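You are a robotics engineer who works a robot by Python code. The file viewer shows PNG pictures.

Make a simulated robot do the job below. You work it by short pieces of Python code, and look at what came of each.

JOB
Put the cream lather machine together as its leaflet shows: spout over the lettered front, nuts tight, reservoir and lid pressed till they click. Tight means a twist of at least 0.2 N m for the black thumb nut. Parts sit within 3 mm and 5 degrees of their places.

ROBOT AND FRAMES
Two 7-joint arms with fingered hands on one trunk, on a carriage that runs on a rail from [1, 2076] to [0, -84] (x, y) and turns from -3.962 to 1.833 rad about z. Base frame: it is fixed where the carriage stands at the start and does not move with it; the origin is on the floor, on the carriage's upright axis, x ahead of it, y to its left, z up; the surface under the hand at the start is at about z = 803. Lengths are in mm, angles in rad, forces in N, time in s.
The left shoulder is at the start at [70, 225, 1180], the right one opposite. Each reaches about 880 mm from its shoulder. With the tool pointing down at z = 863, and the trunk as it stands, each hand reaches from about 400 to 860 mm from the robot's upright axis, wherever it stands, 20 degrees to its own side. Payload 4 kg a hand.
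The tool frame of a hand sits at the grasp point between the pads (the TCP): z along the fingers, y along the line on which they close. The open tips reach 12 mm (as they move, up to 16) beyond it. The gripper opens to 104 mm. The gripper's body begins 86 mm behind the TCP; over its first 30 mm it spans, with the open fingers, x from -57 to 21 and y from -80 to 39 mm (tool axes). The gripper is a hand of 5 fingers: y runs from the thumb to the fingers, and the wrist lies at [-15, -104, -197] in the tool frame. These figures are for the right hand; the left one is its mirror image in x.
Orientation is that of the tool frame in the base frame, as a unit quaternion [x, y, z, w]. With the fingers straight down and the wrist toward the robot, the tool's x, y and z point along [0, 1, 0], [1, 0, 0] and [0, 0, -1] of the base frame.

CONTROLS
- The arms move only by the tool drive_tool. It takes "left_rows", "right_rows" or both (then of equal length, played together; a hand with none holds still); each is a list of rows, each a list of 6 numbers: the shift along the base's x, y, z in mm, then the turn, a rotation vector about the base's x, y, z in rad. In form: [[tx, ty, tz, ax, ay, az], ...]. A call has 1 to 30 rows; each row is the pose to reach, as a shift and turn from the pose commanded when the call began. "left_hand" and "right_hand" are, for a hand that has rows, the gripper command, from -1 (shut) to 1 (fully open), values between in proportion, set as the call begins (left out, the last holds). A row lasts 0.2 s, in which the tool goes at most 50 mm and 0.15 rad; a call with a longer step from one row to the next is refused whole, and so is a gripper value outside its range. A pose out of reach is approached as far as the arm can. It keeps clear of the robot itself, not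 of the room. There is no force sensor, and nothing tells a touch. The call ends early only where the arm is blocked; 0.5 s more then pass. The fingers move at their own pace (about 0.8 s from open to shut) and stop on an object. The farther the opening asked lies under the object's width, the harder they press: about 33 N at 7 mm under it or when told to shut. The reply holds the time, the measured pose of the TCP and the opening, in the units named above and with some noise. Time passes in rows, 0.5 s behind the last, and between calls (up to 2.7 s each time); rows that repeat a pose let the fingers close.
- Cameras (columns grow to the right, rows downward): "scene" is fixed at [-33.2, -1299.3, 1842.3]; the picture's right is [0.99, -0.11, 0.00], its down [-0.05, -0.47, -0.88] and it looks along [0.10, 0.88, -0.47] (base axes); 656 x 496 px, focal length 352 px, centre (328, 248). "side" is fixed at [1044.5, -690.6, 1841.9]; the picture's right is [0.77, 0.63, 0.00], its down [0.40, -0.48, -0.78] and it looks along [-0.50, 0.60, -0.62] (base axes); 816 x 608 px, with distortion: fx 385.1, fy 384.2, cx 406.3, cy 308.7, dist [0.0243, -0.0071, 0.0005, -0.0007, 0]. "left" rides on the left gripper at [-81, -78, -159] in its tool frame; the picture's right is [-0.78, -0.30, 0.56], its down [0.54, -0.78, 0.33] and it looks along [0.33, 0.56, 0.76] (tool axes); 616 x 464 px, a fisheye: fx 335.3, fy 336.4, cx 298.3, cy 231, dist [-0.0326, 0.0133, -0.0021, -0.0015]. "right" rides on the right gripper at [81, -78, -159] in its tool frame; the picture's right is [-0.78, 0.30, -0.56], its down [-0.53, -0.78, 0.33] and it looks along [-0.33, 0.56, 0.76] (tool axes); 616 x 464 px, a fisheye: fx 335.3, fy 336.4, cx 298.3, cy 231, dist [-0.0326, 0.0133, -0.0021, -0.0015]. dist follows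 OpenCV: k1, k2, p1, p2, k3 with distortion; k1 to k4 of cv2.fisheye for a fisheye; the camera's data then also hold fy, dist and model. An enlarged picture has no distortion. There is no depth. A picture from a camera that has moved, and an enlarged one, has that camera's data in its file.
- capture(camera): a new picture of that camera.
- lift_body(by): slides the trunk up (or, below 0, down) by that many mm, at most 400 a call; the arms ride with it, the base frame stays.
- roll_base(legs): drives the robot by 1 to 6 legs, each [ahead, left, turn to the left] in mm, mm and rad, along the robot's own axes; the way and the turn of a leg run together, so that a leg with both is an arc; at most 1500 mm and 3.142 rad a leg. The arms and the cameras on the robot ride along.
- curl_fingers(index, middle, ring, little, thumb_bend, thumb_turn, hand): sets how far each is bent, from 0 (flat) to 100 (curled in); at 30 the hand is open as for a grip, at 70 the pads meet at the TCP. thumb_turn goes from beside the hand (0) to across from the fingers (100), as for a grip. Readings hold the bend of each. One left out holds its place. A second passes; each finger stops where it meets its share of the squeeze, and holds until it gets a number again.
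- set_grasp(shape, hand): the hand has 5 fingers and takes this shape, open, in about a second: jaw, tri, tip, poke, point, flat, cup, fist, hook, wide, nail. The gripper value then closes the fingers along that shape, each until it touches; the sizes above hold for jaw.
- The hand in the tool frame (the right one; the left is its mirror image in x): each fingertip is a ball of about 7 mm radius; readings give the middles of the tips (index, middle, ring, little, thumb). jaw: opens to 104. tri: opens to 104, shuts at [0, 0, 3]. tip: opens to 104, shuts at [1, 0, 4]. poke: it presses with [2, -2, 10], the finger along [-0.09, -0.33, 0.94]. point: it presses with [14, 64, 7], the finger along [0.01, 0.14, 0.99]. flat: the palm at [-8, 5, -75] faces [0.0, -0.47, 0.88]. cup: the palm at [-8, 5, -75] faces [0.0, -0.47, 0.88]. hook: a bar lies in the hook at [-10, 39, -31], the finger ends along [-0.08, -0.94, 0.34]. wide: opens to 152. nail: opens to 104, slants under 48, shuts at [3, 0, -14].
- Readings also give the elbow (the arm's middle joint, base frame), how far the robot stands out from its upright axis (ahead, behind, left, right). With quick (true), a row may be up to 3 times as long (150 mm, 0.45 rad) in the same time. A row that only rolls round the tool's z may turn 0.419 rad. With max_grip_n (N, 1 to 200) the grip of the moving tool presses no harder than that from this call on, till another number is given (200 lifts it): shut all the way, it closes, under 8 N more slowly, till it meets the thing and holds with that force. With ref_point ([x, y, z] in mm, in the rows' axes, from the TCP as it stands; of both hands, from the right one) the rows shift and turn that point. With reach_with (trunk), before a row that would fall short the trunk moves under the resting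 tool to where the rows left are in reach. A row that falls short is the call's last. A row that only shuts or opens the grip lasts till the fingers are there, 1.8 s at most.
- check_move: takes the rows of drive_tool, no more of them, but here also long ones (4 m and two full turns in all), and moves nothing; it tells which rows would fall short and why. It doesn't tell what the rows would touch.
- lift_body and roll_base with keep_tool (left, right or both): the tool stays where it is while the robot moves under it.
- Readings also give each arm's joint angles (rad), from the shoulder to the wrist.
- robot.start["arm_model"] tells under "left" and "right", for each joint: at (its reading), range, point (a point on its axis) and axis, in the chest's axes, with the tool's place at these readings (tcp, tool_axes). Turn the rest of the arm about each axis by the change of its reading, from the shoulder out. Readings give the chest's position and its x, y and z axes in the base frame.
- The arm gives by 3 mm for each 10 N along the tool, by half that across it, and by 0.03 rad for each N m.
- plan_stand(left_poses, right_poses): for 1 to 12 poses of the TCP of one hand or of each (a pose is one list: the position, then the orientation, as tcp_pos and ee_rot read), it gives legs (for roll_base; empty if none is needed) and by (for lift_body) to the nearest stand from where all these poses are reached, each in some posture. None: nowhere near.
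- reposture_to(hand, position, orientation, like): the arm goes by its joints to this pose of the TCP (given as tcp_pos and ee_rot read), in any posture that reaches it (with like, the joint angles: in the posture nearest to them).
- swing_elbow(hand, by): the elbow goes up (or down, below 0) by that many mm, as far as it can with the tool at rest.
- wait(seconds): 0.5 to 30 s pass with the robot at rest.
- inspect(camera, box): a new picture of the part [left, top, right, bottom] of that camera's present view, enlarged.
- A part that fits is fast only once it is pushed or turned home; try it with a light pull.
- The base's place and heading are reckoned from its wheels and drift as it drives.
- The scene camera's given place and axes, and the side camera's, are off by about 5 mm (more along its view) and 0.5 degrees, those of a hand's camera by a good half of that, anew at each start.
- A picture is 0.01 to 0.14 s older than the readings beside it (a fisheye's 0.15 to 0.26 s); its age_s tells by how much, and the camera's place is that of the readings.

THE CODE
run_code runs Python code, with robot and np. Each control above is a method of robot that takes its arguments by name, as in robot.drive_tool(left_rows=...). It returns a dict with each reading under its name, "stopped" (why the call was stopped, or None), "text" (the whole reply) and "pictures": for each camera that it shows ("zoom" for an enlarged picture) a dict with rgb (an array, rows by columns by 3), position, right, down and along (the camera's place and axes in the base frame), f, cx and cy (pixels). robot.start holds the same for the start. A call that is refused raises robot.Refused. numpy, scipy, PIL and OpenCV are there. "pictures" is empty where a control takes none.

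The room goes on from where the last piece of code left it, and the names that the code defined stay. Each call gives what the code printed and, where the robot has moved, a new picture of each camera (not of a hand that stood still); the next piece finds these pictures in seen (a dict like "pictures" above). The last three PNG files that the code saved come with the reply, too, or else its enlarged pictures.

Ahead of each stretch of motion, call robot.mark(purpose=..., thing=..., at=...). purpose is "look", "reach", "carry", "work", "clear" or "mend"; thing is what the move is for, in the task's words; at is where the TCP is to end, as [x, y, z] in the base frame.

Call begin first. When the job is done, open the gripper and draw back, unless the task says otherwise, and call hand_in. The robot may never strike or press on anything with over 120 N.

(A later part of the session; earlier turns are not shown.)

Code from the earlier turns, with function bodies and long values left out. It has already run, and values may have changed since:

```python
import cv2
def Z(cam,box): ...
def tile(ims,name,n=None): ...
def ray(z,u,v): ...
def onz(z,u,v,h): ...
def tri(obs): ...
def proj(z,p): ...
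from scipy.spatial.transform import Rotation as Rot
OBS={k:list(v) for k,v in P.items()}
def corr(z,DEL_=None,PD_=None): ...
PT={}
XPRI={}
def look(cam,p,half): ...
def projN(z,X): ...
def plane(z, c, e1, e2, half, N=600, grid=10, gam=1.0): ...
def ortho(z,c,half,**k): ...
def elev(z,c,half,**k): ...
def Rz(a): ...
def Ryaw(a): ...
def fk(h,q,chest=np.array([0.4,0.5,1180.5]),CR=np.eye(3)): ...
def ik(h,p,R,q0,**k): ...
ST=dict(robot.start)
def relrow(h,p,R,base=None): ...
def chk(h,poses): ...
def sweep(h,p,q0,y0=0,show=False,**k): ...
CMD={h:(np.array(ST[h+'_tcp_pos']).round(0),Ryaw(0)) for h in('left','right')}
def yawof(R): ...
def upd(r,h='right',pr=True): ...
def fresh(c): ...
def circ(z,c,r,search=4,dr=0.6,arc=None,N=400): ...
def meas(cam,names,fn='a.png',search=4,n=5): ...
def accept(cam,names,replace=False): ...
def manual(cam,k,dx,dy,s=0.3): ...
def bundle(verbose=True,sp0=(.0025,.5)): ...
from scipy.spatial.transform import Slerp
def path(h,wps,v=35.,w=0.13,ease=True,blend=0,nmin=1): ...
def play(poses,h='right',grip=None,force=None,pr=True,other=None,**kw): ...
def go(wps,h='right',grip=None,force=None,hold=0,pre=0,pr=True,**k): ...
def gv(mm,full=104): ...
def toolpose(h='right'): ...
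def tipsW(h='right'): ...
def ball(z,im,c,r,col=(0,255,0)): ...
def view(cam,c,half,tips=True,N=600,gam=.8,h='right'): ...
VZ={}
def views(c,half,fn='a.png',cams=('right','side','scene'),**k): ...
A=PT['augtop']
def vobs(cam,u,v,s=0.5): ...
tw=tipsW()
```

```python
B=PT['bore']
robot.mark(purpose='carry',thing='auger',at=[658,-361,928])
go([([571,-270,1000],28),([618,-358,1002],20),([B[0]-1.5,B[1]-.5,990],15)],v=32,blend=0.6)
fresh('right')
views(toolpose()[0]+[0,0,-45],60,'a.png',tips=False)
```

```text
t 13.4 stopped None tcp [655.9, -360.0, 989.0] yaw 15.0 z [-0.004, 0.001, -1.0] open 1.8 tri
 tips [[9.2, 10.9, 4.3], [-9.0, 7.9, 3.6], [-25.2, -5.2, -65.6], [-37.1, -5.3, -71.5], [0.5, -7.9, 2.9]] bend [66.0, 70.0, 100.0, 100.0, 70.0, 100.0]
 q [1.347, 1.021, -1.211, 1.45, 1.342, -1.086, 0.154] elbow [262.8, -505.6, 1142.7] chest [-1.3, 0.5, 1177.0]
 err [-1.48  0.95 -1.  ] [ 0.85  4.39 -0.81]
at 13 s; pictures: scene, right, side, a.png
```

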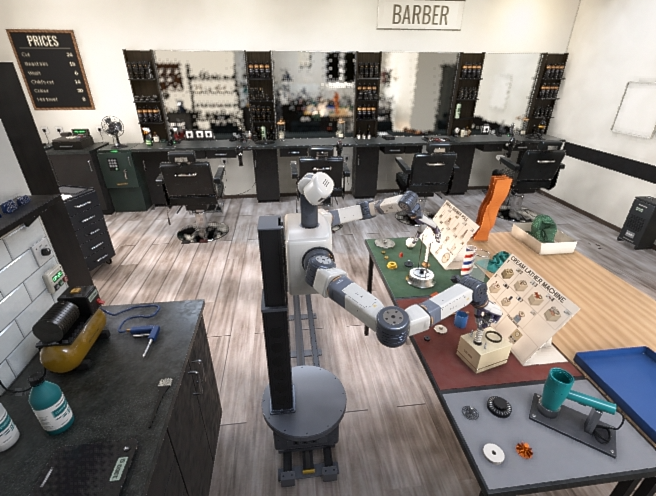

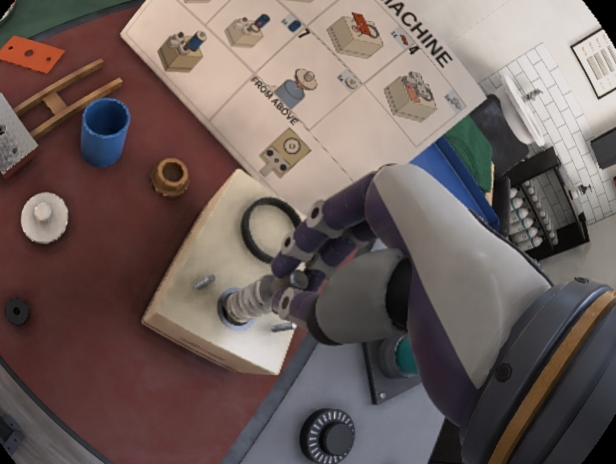

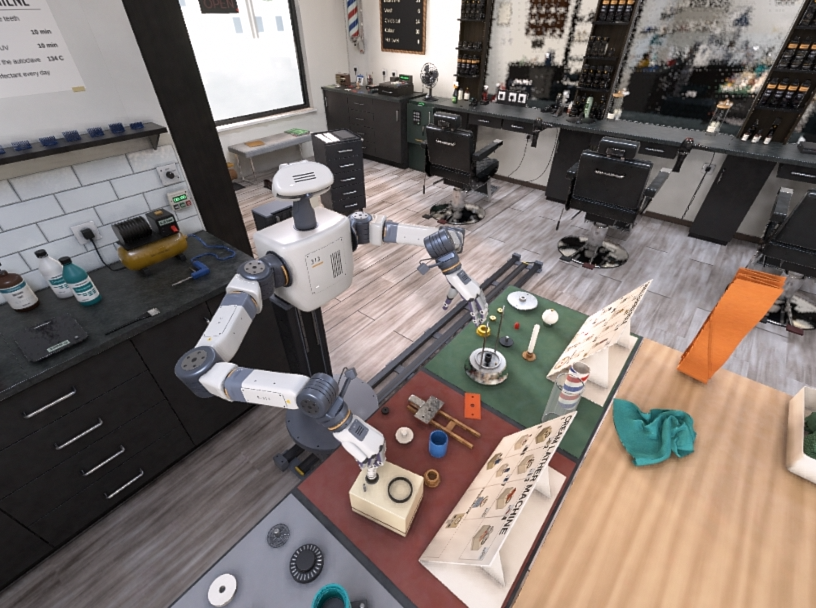

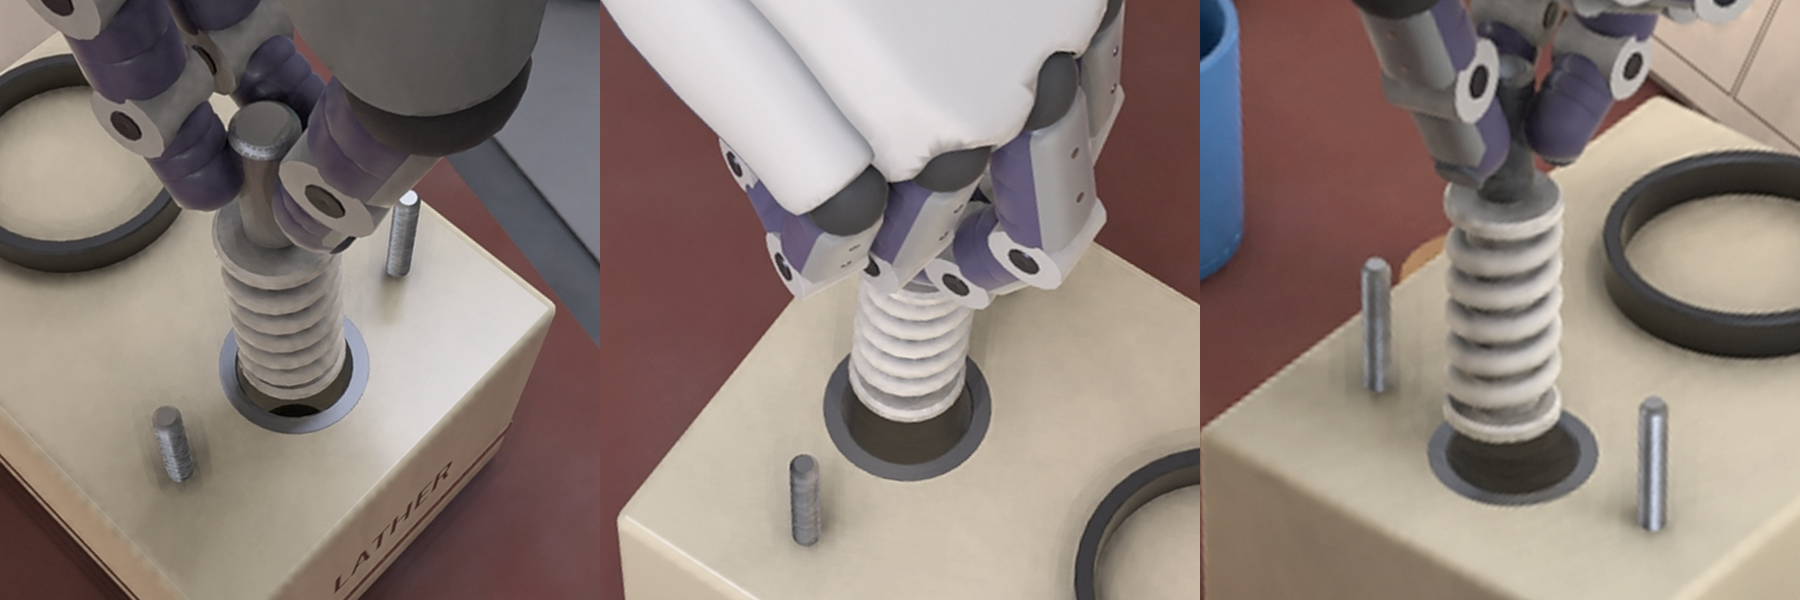

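```python
def register(names,search=4,fn='a.png',cam='right',skip=()):
    meas(cam,names,fn,search=search)
def elevs(c,half,fn='b.png',cams=('right','side','scene'),grid=5,N=600):
    ims=[]
    for cm in cams:
        z=look(cm,c,half*1.3); d=np.array(c,float)-corr(z)['position'];d[2]=0;d/=np.linalg.norm(d)
        ims.append(elev(z,c,half,N=N,grid=grid,gam=.8)); print(cm,'right dir',np.array([d[1],-d[0]]),'px/mm',N/2/half)
    tile(ims,fn)
register(['stud1top','stud2top','cuptop','lidtop','holder','ring','nutB','gas_c','bore'])
```

```text
stud1top [-1.55 -1.3 ] r 1.50; stud2top [ 1.65 -1.  ] r 1.90; cuptop [ 2.55 -0.85] r 22.90; lidtop [ 1.5  -0.45] r 7.80; holder [ 2.6  -1.05] r 12.80; ring [ 2.05 -1.1 ] r 26.60; nutB [ 1.95 -0.35] r 11.90; gas_c [ 3.2  -1.35] r 7.10; bore [ 1.9  -1.05] r 17.60;
at 13 s; pictures: a.png
```

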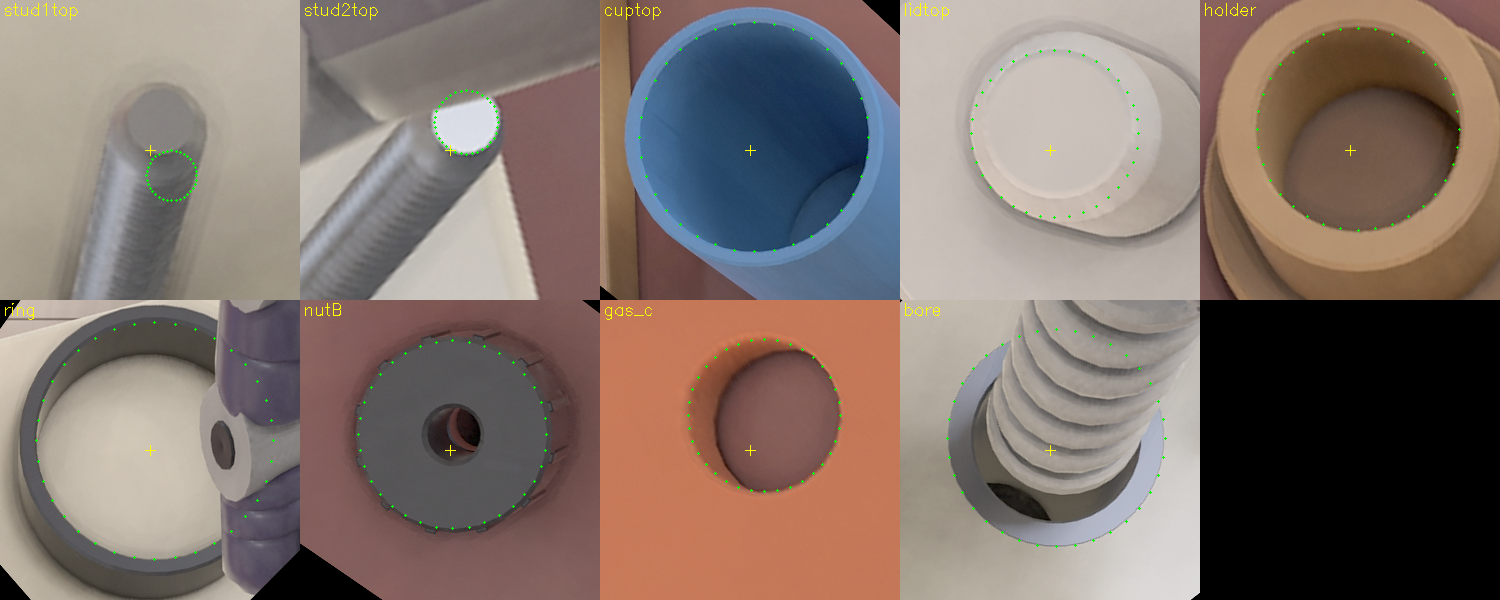

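```python
manual('right','stud1top',1.85,-0.6,.2)
accept('right',['stud1top','stud2top','cuptop','holder','ring','nutB','gas_c','bore'])
bundle(['bore','stud1top','stud2top','gas_c'])
elevs(PT['bore']+[0,0,35],50)
```

```text
gas_c [705.85  59.46 806.04] sd [1.2 1.2 0.6] res [0.3 0.1 0.3 0.1 0.1 0.1 0.1]
stud1top [ 650.17 -325.76  934.75] sd [0.9 0.8 0.7] res [0.1 0.  0.2 0.3 0.1]
stud2top [ 668.28 -395.43  934.74] sd [0.9 0.9 0.7] res [0.1 0.1 0.1 0. ]
bore [ 659.23 -360.6   903.76] sd [0.9 0.9 0.7] res [0.  0.1 0.1 0.1]
scene [ 6.76  6.97 -1.12] [ -0.9   -1.31 -10.52]
side [ 0.91 -0.85  2.16] [-0.63 -2.95  3.91]
right [ 2.44 -2.58 -2.11] [-0.41  0.77  3.55]
r3 [1.3  3.68 0.18] [-0.04 -0.23  1.05]
r5 [-0.53 -0.59  1.06] [ 0.19 -0.11 -0.56]
r10 [ 0.76 -3.4  -1.43] [-0.24  0.38 -0.2 ]
cost 37.7 n 151
right right dir [-0.5  -0.86] px/mm 6.0
side right dir [0.65 0.76] px/mm 6.0
scene right dir [ 0.81 -0.59] px/mm 6.0
at 13 s; pictures: b.png
```

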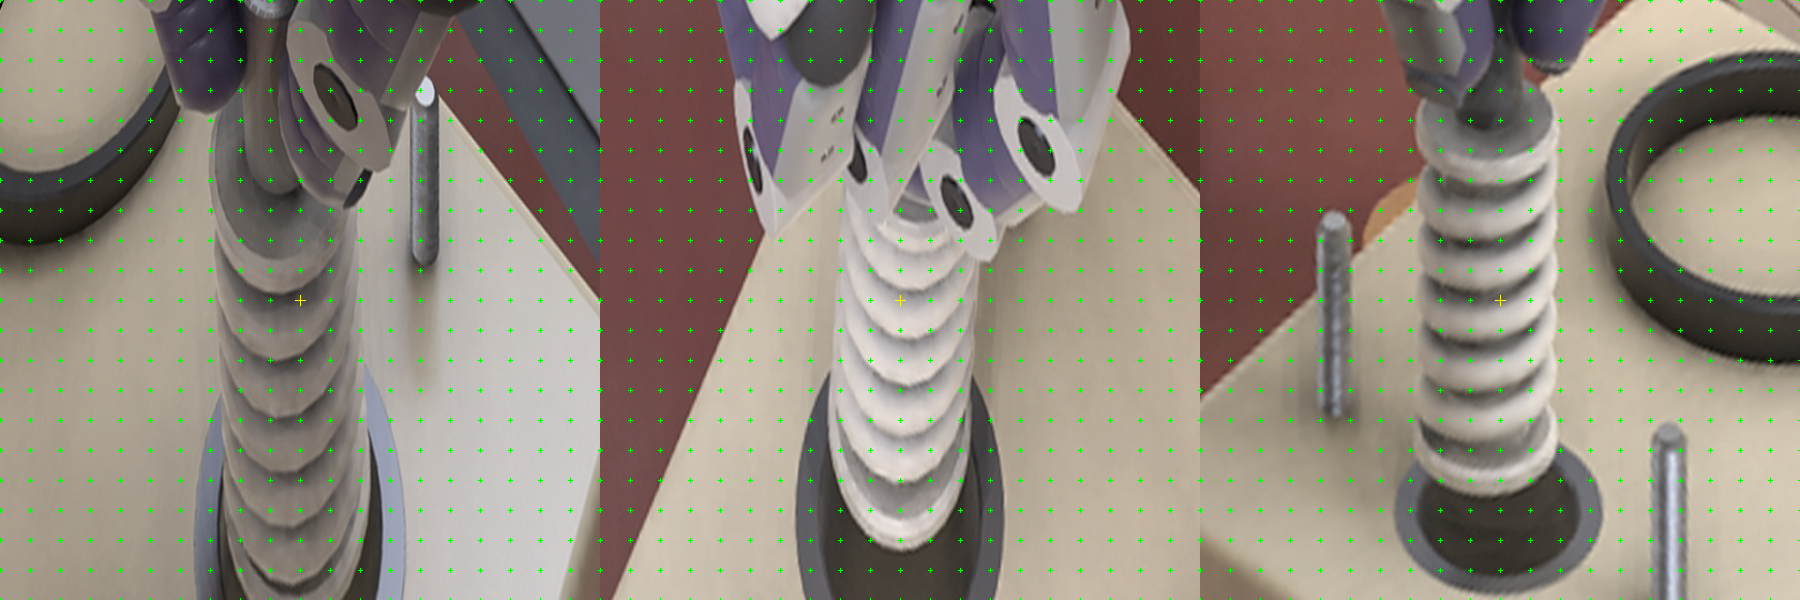

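```python
def about(pt,rv,shift,h='right'):
    p,R=CMD[h]; Q=Rot.from_rotvec(rv).as_matrix(); pt=np.array(pt,float)
    return (pt+Q@(p-pt)+np.array(shift,float),Q@R)
go([about([659,-360,913.5],[.039,-.027,0],[1.6,-1.6,-6])],v=4,nmin=2)
fresh('right')
elevs(PT['bore']+[0,0,30],45,cams=('side','scene'))
views(PT['bore']+[0,0,8],30,'a.png',tips=False)
```

```text
t 14.5 stopped None tcp [657.4, -364.1, 983.6] yaw 14.9 z [0.031, 0.037, -0.999] open 2.1 tri
 tips [[9.2, 10.9, 4.3], [-9.1, 7.7, 4.3], [-25.2, -5.2, -65.6], [-37.1, -5.3, -71.5], [0.6, -7.4, 2.9]] bend [67.0, 70.0, 100.0, 100.0, 70.0, 100.0]
 q [1.311, 1.051, -1.194, 1.457, 1.367, -1.021, 0.134] elbow [252.4, -512.3, 1135.6] chest [-1.3, 0.5, 1177.0]
 err [ 0.48  1.43 -0.23] [-2.13 -3.79 -0.91]
side right dir [0.65 0.76] px/mm 6.666666666666667
scene right dir [ 0.81 -0.59] px/mm 6.666666666666667
at 15 s; pictures: scene, right, side, b.png, a.png
```

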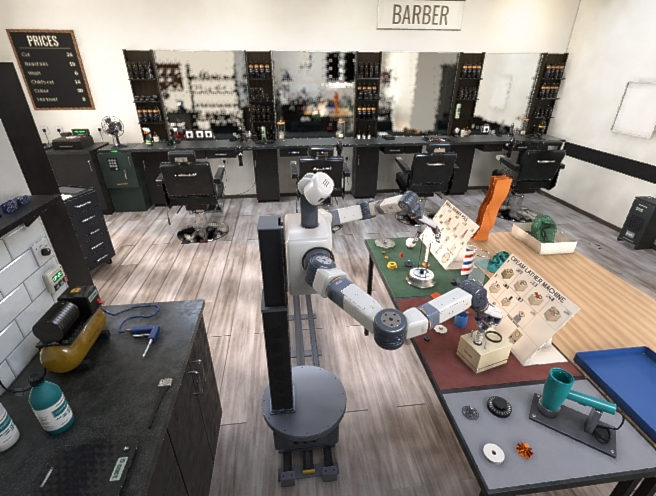

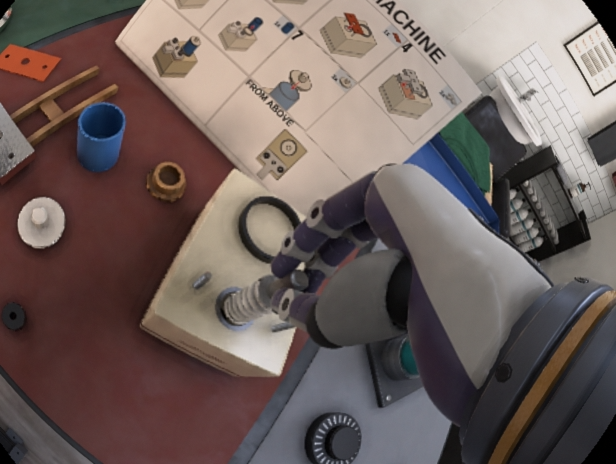

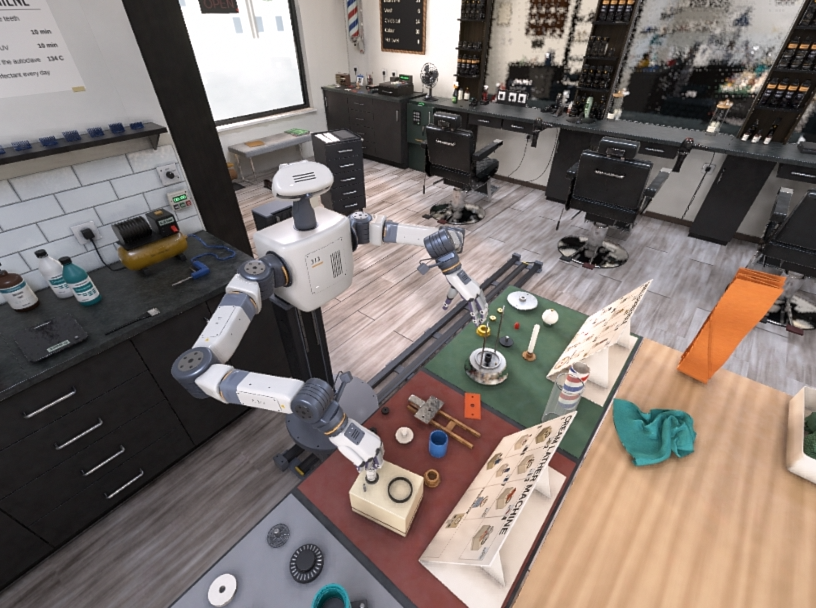

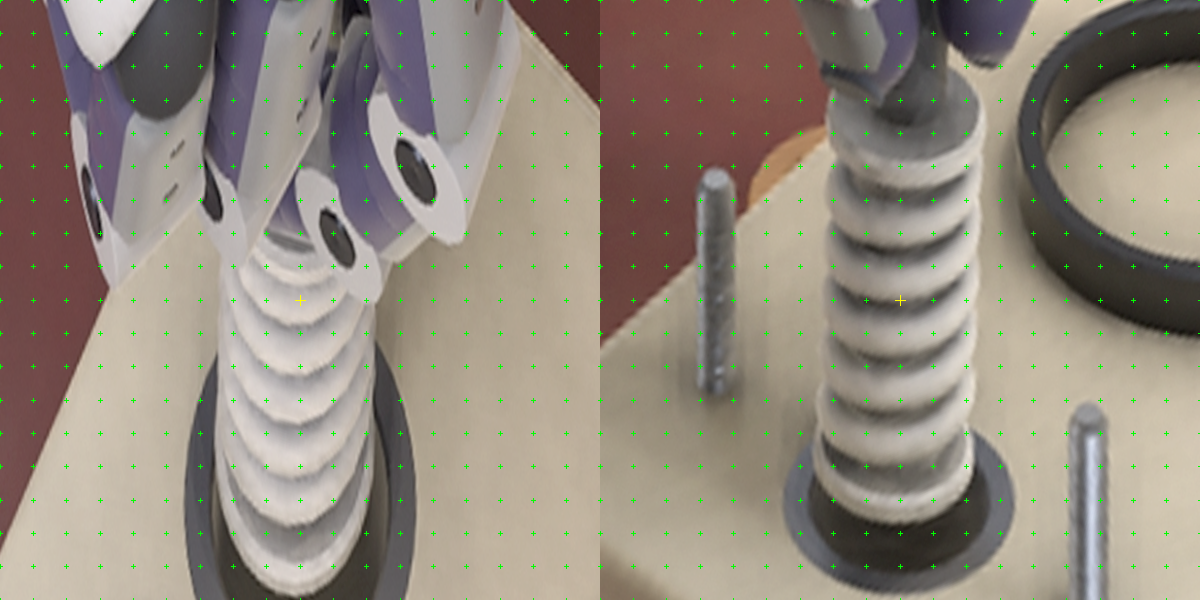

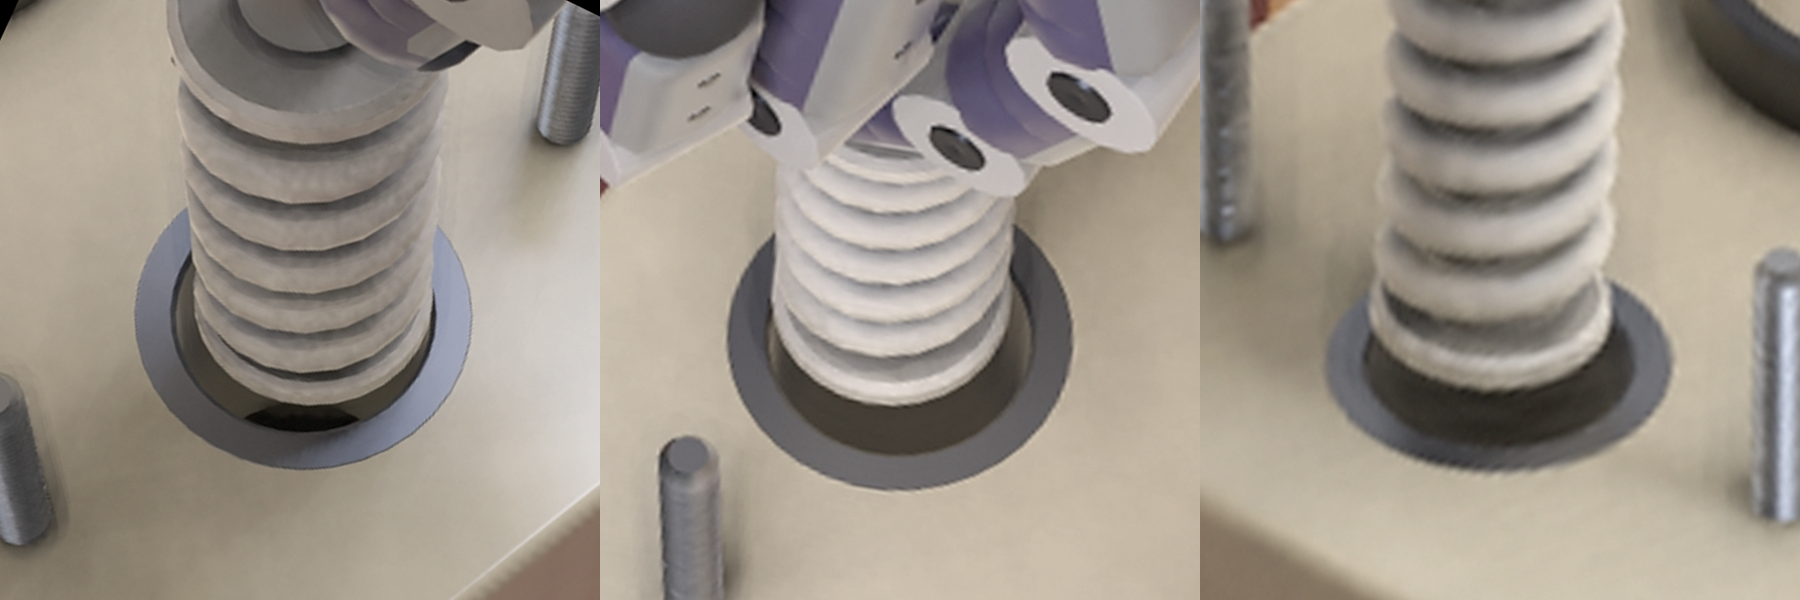

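```python
p,R=CMD['right']
go([(p+[1.0,.3,-2],R),(p+[1.0,.4,-12],R),(p+[0,1.0,-52],R)],v=7)
fresh('right')
views(PT['bore']+[0,0,15],40,'a.png',tips=False)
```

```text
t 16.6 stopped None tcp [656.1, -364.6, 933.5] yaw 14.8 z [0.031, 0.034, -0.999] open 2.8 tri
 tips [[9.2, 10.9, 4.3], [-9.1, 7.7, 4.3], [-25.2, -5.2, -65.6], [-37.1, -5.3, -71.5], [0.6, -7.4, 2.9]] bend [67.0, 70.0, 100.0, 100.0, 70.0, 100.0]
 q [1.229, 1.045, -1.234, 1.445, 1.339, -0.904, 0.138] elbow [249.2, -509.9, 1123.9] chest [0.1, -0.1, 1179.0]
 err [-0.82 -0.07  1.67] [-4.89 -4.11 -3.76]
at 17 s; pictures: scene, right, side, a.png
```

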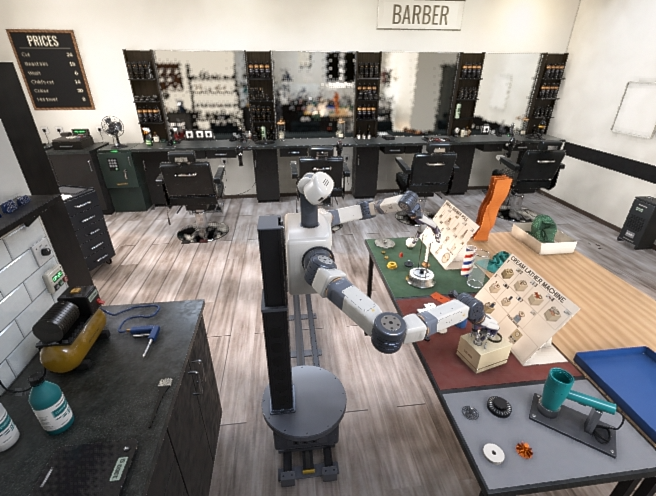

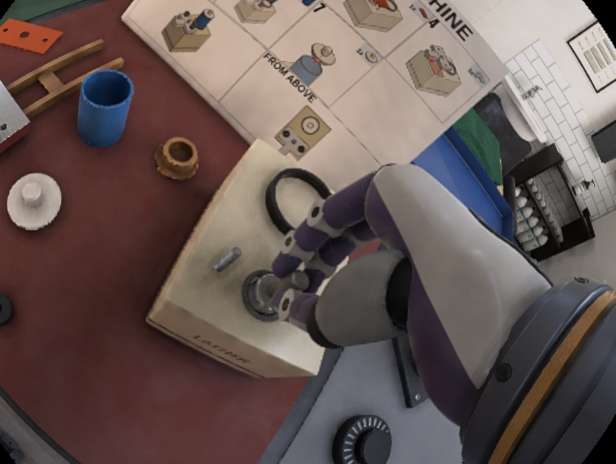

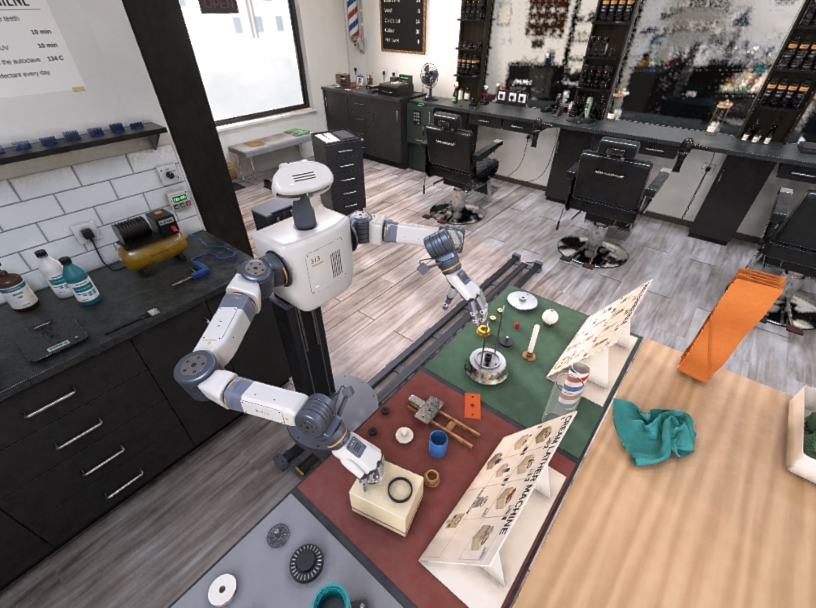

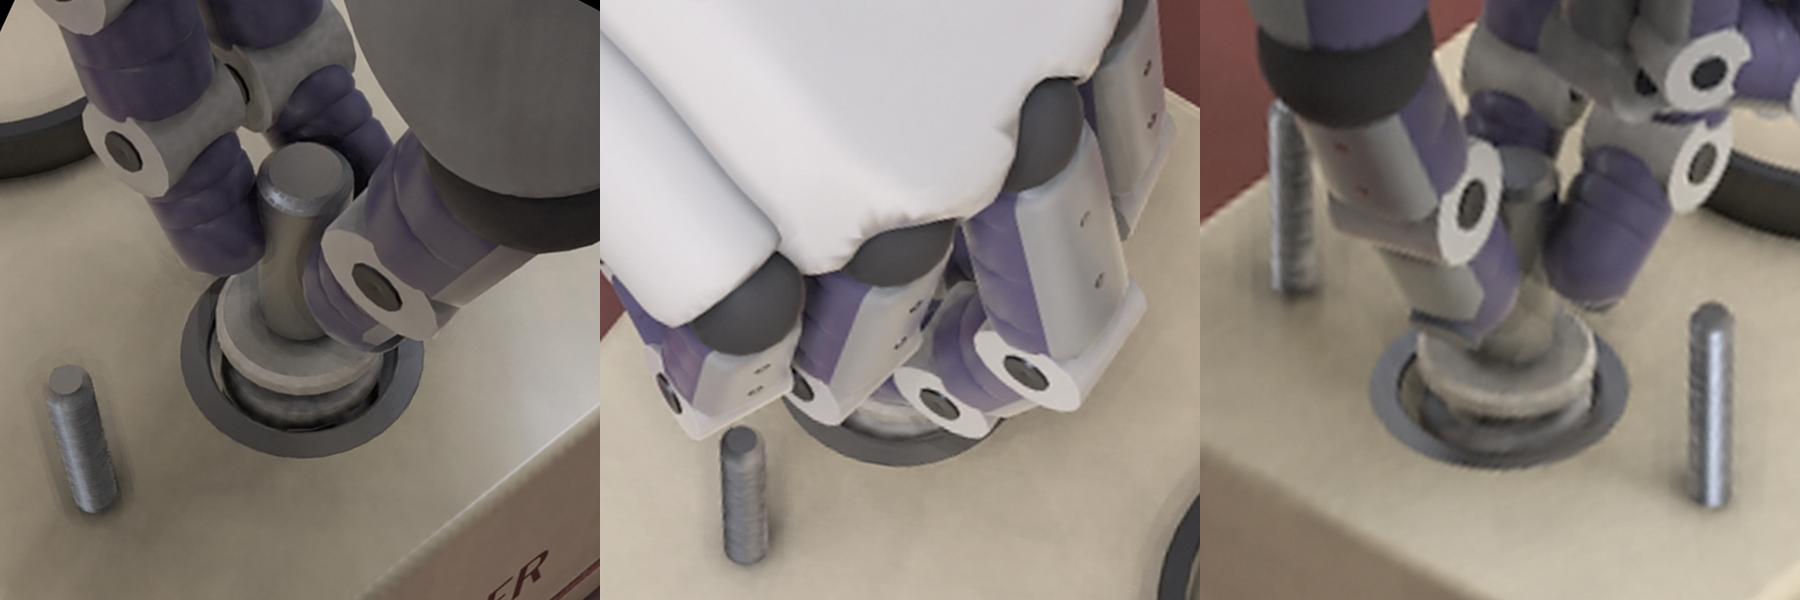

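```python
p,R=CMD['right']
go([(p+[0,0.3,-8.5],R)],v=5)
robot.mark(purpose='clear',thing='auger',at=[650,-340,985])
play([CMD['right']],grip=gv(30))
p,R=CMD['right']
go([(p+[0,0,35],R),([650,-335,985],16)],v=25,blend=.5)
fresh('right')
views(PT['bore']+[0,0,15],45,'a.png',tips=False)
elevs(PT['bore']+[0,0,20],25,cams=('side','scene'))
```

```text
t 17.6 stopped None tcp [657.1, -363.7, 924.5] yaw 14.8 z [0.031, 0.034, -0.999] open 2.9 tri
 tips [[9.2, 10.9, 4.3], [-9.1, 7.7, 4.3], [-25.2, -5.2, -65.6], [-37.1, -5.3, -71.5], [0.6, -7.4, 2.9]] bend [67.0, 70.0, 100.0, 100.0, 70.0, 100.0]
 q [1.213, 1.042, -1.236, 1.44, 1.33, -0.887, 0.138] elbow [246.1, -509.6, 1121.9] chest [-0.1, -0.1, 1179.1]
 err [0.18 0.53 1.17] [-4.89 -4.11 -3.76]
t 19.1 stopped None tcp [657.1, -363.8, 924.3] yaw 14.8 z [0.031, 0.034, -0.999] open 30.9 tri
 tips [[9.4, 22.2, 4.6], [-8.6, 22.1, 3.7], [-24.3, -6.0, -56.4], [-36.8, -8.0, -62.8], [-0.1, -23.6, 3.1]] bend [58.0, 58.0, 96.0, 97.0, 58.0, 100.0]
 q [1.213, 1.042, -1.236, 1.44, 1.33, -0.887, 0.138] elbow [246.1, -509.6, 1121.9] chest [-0.0, -0.1, 1179.0]
 err [0.18 0.43 0.97] [-4.89 -4.11 -3.76]
t 20.6 stopped None tcp [649.5, -334.6, 985.2] yaw 15.8 z [-0.004, 0.001, -1.0] open 30.9 tri
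 tips [[9.4, 22.2, 4.6], [-8.6, 22.1, 3.7], [-25.3, -6.8, -54.9], [-36.4, -7.9, -61.7], [-0.1, -23.6, 3.1]] bend [58.0, 58.0, 95.0, 96.0, 58.0, 100.0]
 q [1.333, 1.012, -1.225, 1.511, 1.307, -1.075, 0.22] elbow [259.5, -502.8, 1140.8] chest [0.2, -0.1, 1181.4]
 err [-0.5  0.4  0.2] [ 0.81  4.4  -3.86]
side right dir [0.65 0.76] px/mm 12.0
scene right dir [ 0.81 -0.59] px/mm 12.0
at 21 s; pictures: scene, right, side, a.png, b.png
```

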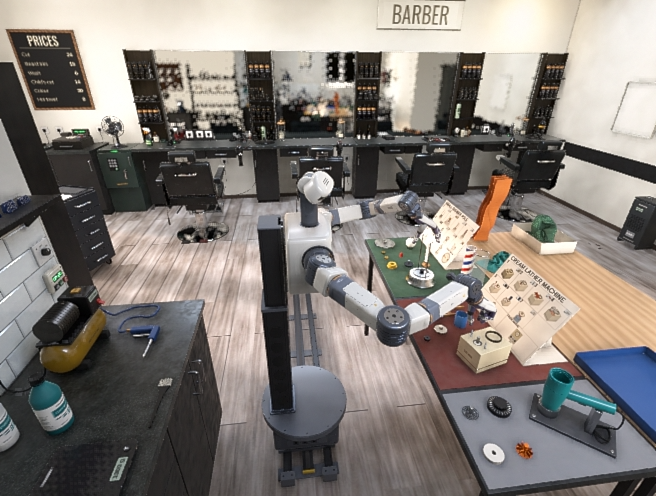

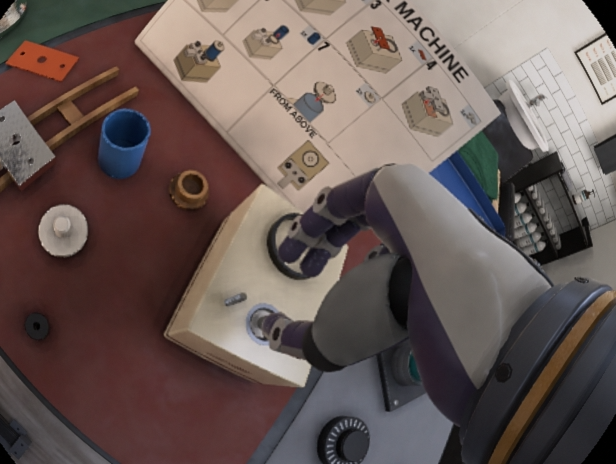

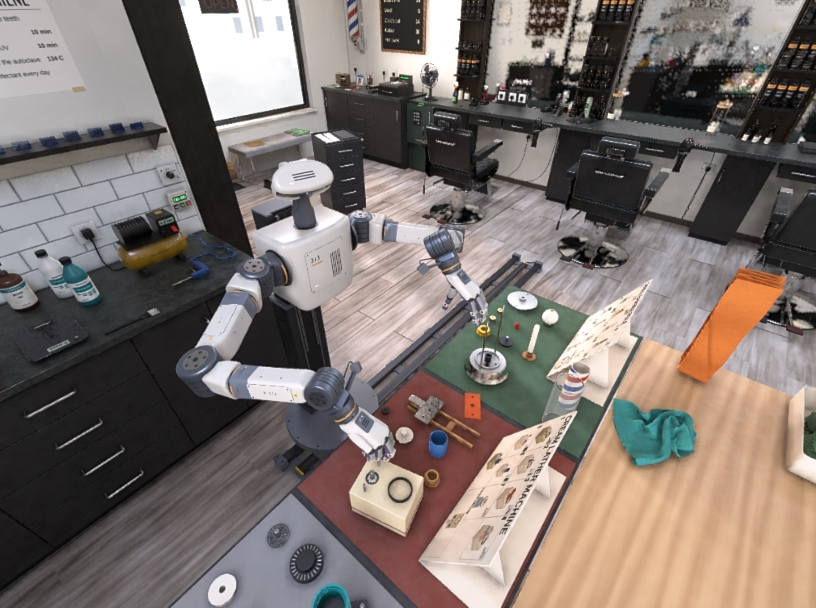

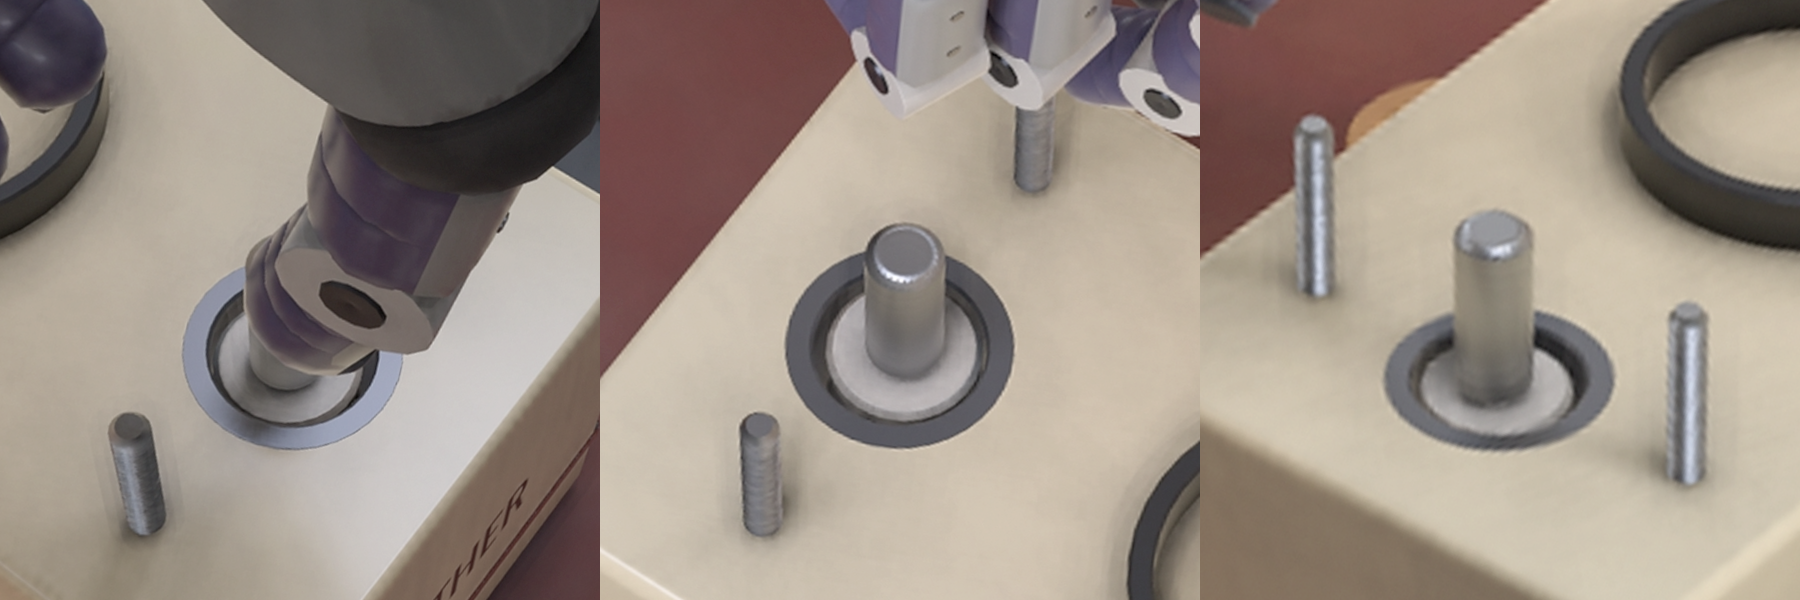

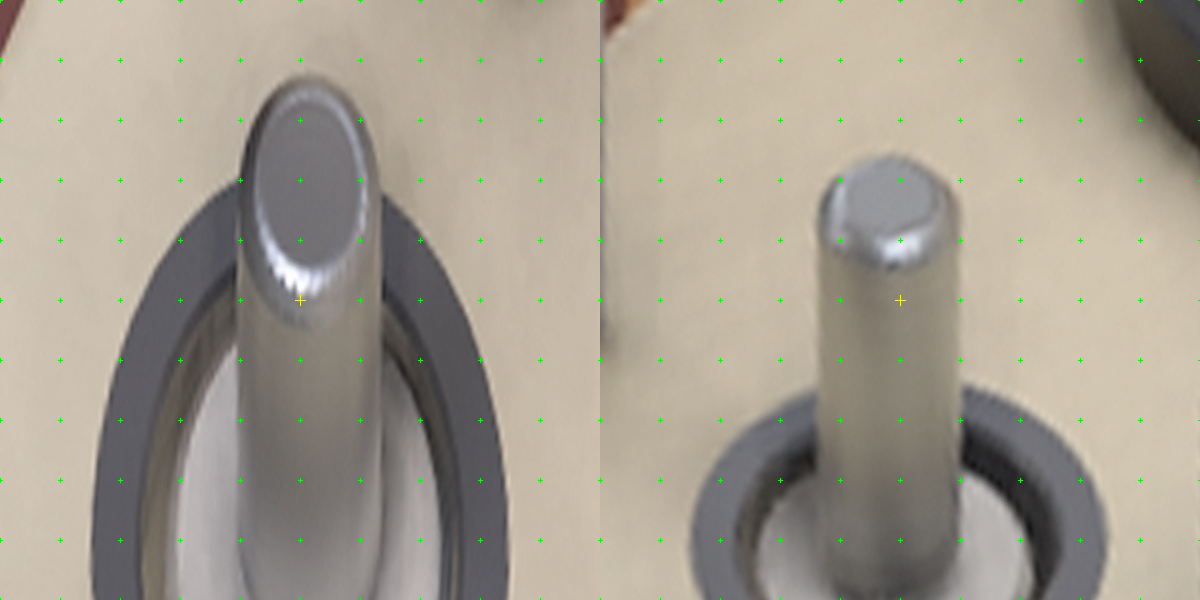

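```python
zsd=look('side',[650,200,900],170); zsc=look('scene',[650,200,900],170); zlf=Z('left',[180,80,420,420]); zlf['cam']='left';zlf['pid']='l0'
tile([zsd['rgb'],zsc['rgb'],zlf['rgb']],'a.png',3)
G=PT['gas_c'];d=PT['gas_h1']-PT['gas_h2'];gyaw=np.degrees(np.arctan2(-d[0],d[1]));print(G,gyaw,np.linalg.norm(d))
for k in('gas_k1','gas_k2','gas_k3','gas_k4'): print(k,Ryaw(gyaw).T@(PT[k]-G))
tile([ortho(look(c,G,85),G,65,N=800) for c in('side','left')],'b.png')
print(robot.check_move(right_rows=[relrow('right',p,Ryaw(y),CMD['right']) for p,y in(([690,-100,930],26),([706,59,850],gyaw),([706,59,812],gyaw))],left_rows=[[-40,130,100,0,0,0]]*3)['text'])
```

```text
[705.85  59.46 806.04] 31.812172291511775 71.89094840409746
gas_k1 [49.81 24.69  0.02]
gas_k2 [ 49.77 -24.98   0.07]
gas_k3 [-49.88 -24.41  -0.26]
gas_k4 [-49.69  24.51  -0.15]
every row is in reach
left fingertips at the last pose, as now bent (base frame): [[622.0, 227.0, 1206.0], [623.0, 244.0, 1205.0], [624.0, 261.0, 1209.0], [621.0, 276.0, 1228.0], [505.0, 233.0, 1207.0]]
right fingertips at the last pose, as now bent (base frame): [[720.0, 78.0, 808.0], [729.0, 64.0, 808.0], [713.0, 34.0, 867.0], [718.0, 24.0, 874.0], [686.0, 47.0, 809.0]]
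at 21 s; pictures: scene, side, b.png
```

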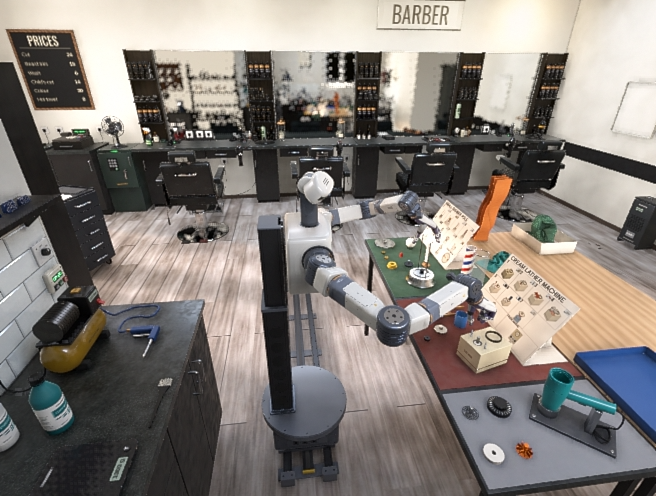

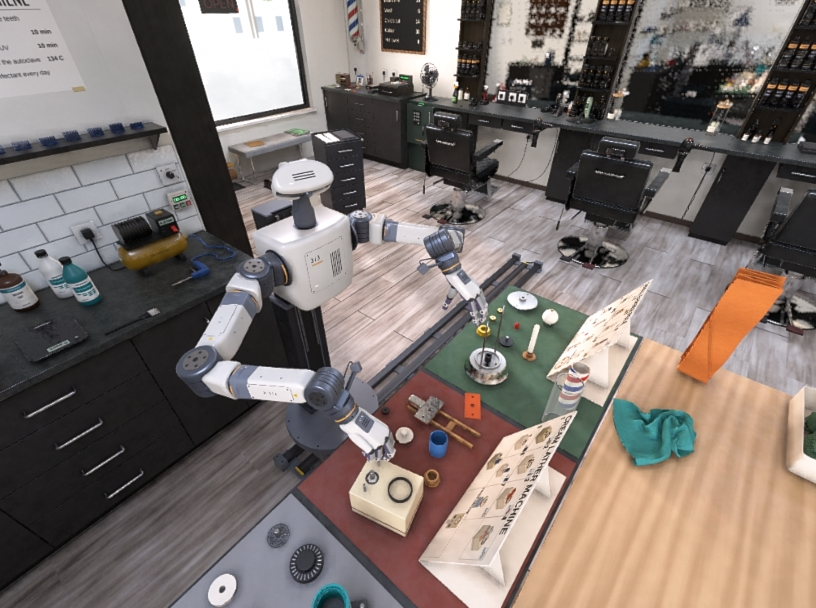

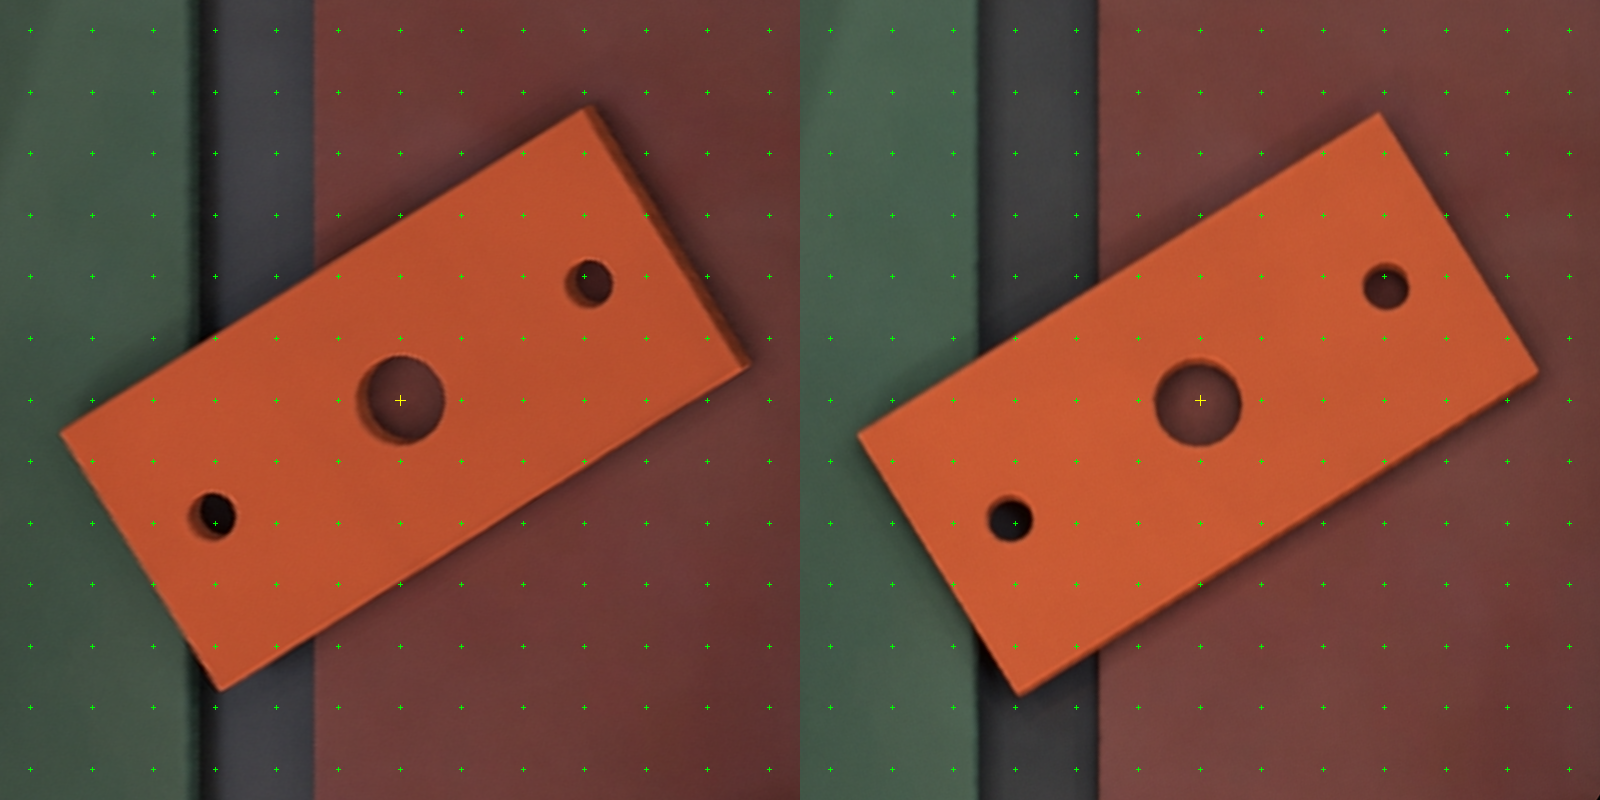

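View /workdir/runs/start0/a.png

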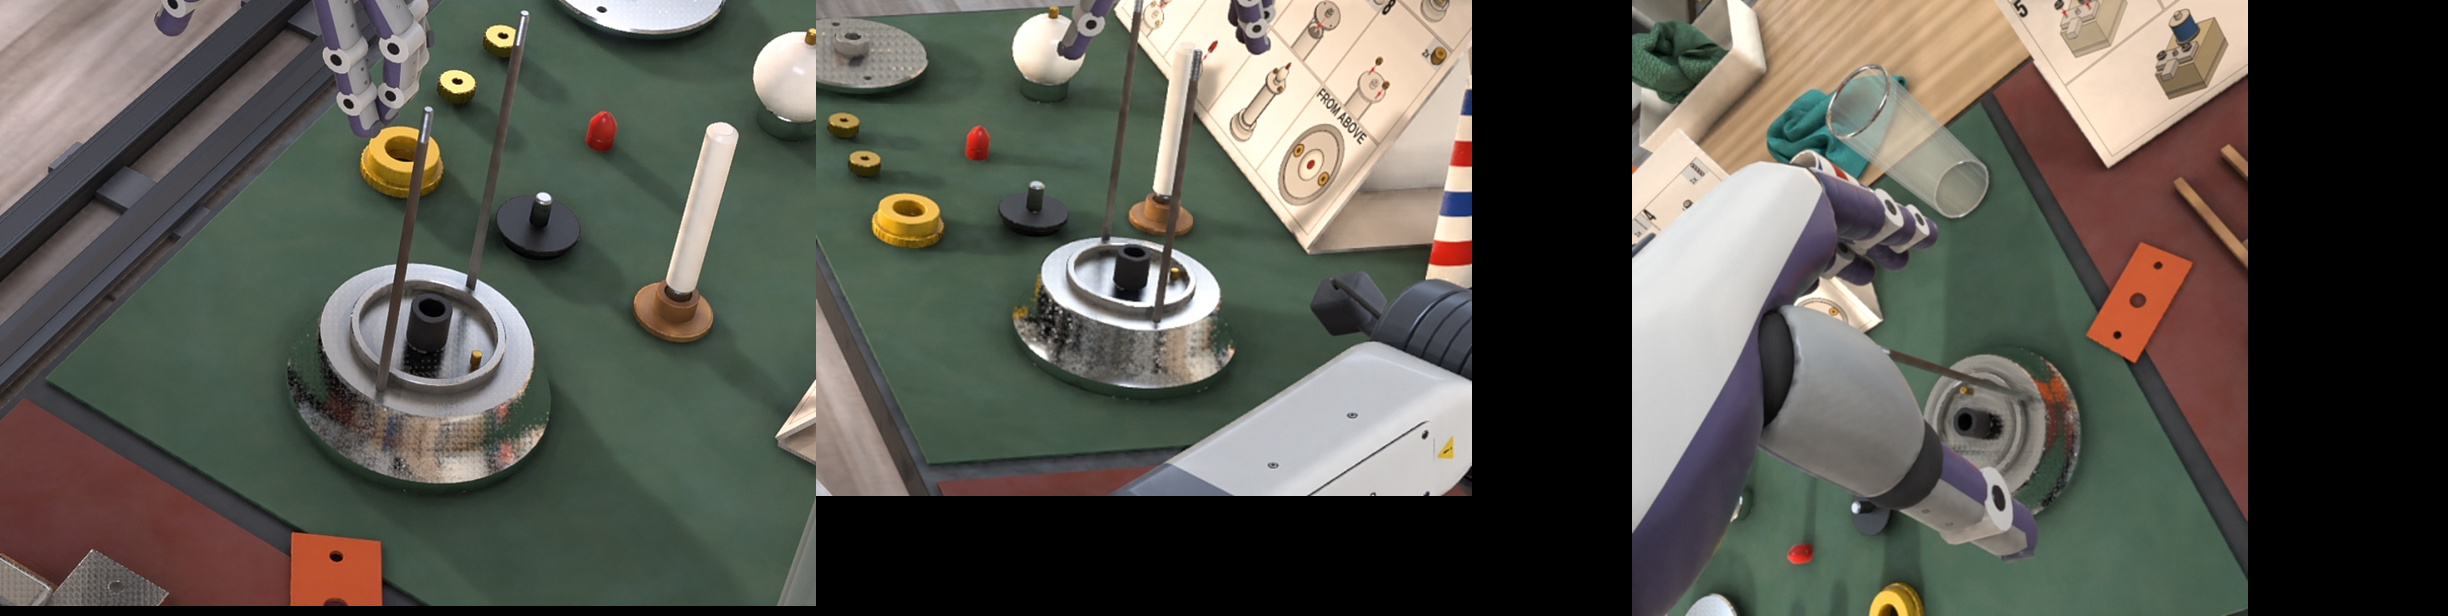

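```python
print(tri([(corr(zsd),428,109),(corr(zsc),1198-816,51)]),tri([(corr(zsd),382,388),(corr(zsc),1157-816,319)]),tri([(corr(zsd),525,13),(corr(zsc),1139-816,2)]))
print('tube base',onz(corr(zlf),1961-1632,188,803))
for p,y in (([706,59,812],gyaw),([706,59,850],gyaw),([614,-57,825],-87.6),([614,-57,900],-87.6)):
    print(np.array(p)+Ryaw(y)@[81,-78,-159],np.array(p)+Ryaw(y)@[-15,-104,-197],ik('right',np.array(p,float),Ryaw(y),ST['right_joint angles'])[:3], ik('right',np.array(p,float),Ryaw(y),ST['right_joint angles'])[3][3])
```

```text
(array([ 658.63,  174.78, 1062.88]), [0.3, 0.3]) (array([659.64, 174.55, 853.38]), [0.3, 0.3]) (array([ 657.62,  283.14, 1052.53]), [5.9, 5.9])
tube base [939.55 166.22 803.  ]
[597.02  86.72 971.  ] [ 625.53   -8.57 1009.  ] (array([ 1.15,  0.03, -1.27,  0.84,  0.91, -0.86,  0.28]), np.float64(2.7565029002503855e-13), np.float64(4.906672508984344e-16)) [ 383.14 -215.96 1045.84]
[ 597.02   86.72 1009.  ] [ 625.53   -8.57 1047.  ] (array([ 1.2 ,  0.06, -1.28,  0.91,  0.93, -0.93,  0.31]), np.float64(2.5421149729252077e-13), np.float64(8.029587364461077e-16)) [ 390.12 -226.36 1063.08]
[691.66  24.32 984.  ] [ 594.66   46.28 1022.  ] (array([ 1.37, -0.03, -1.76,  0.91,  1.14, -1.82,  2.49]), np.float64(3.770565843246231e-13), np.float64(8.349519212392597e-16)) [ 401.95 -194.54 1108.44]
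[ 691.66   24.32 1059.  ] [ 594.66   46.28 1097.  ] (array([ 1.6 , -0.01, -1.92,  1.02,  1.42, -1.82,  2.53]), np.float64(3.410605131648481e-13), np.float64(1.4105033018080678e-15)) [ 410.21 -201.27 1182.41]
at 21 s; pictures: none, as the robot has not moved
```

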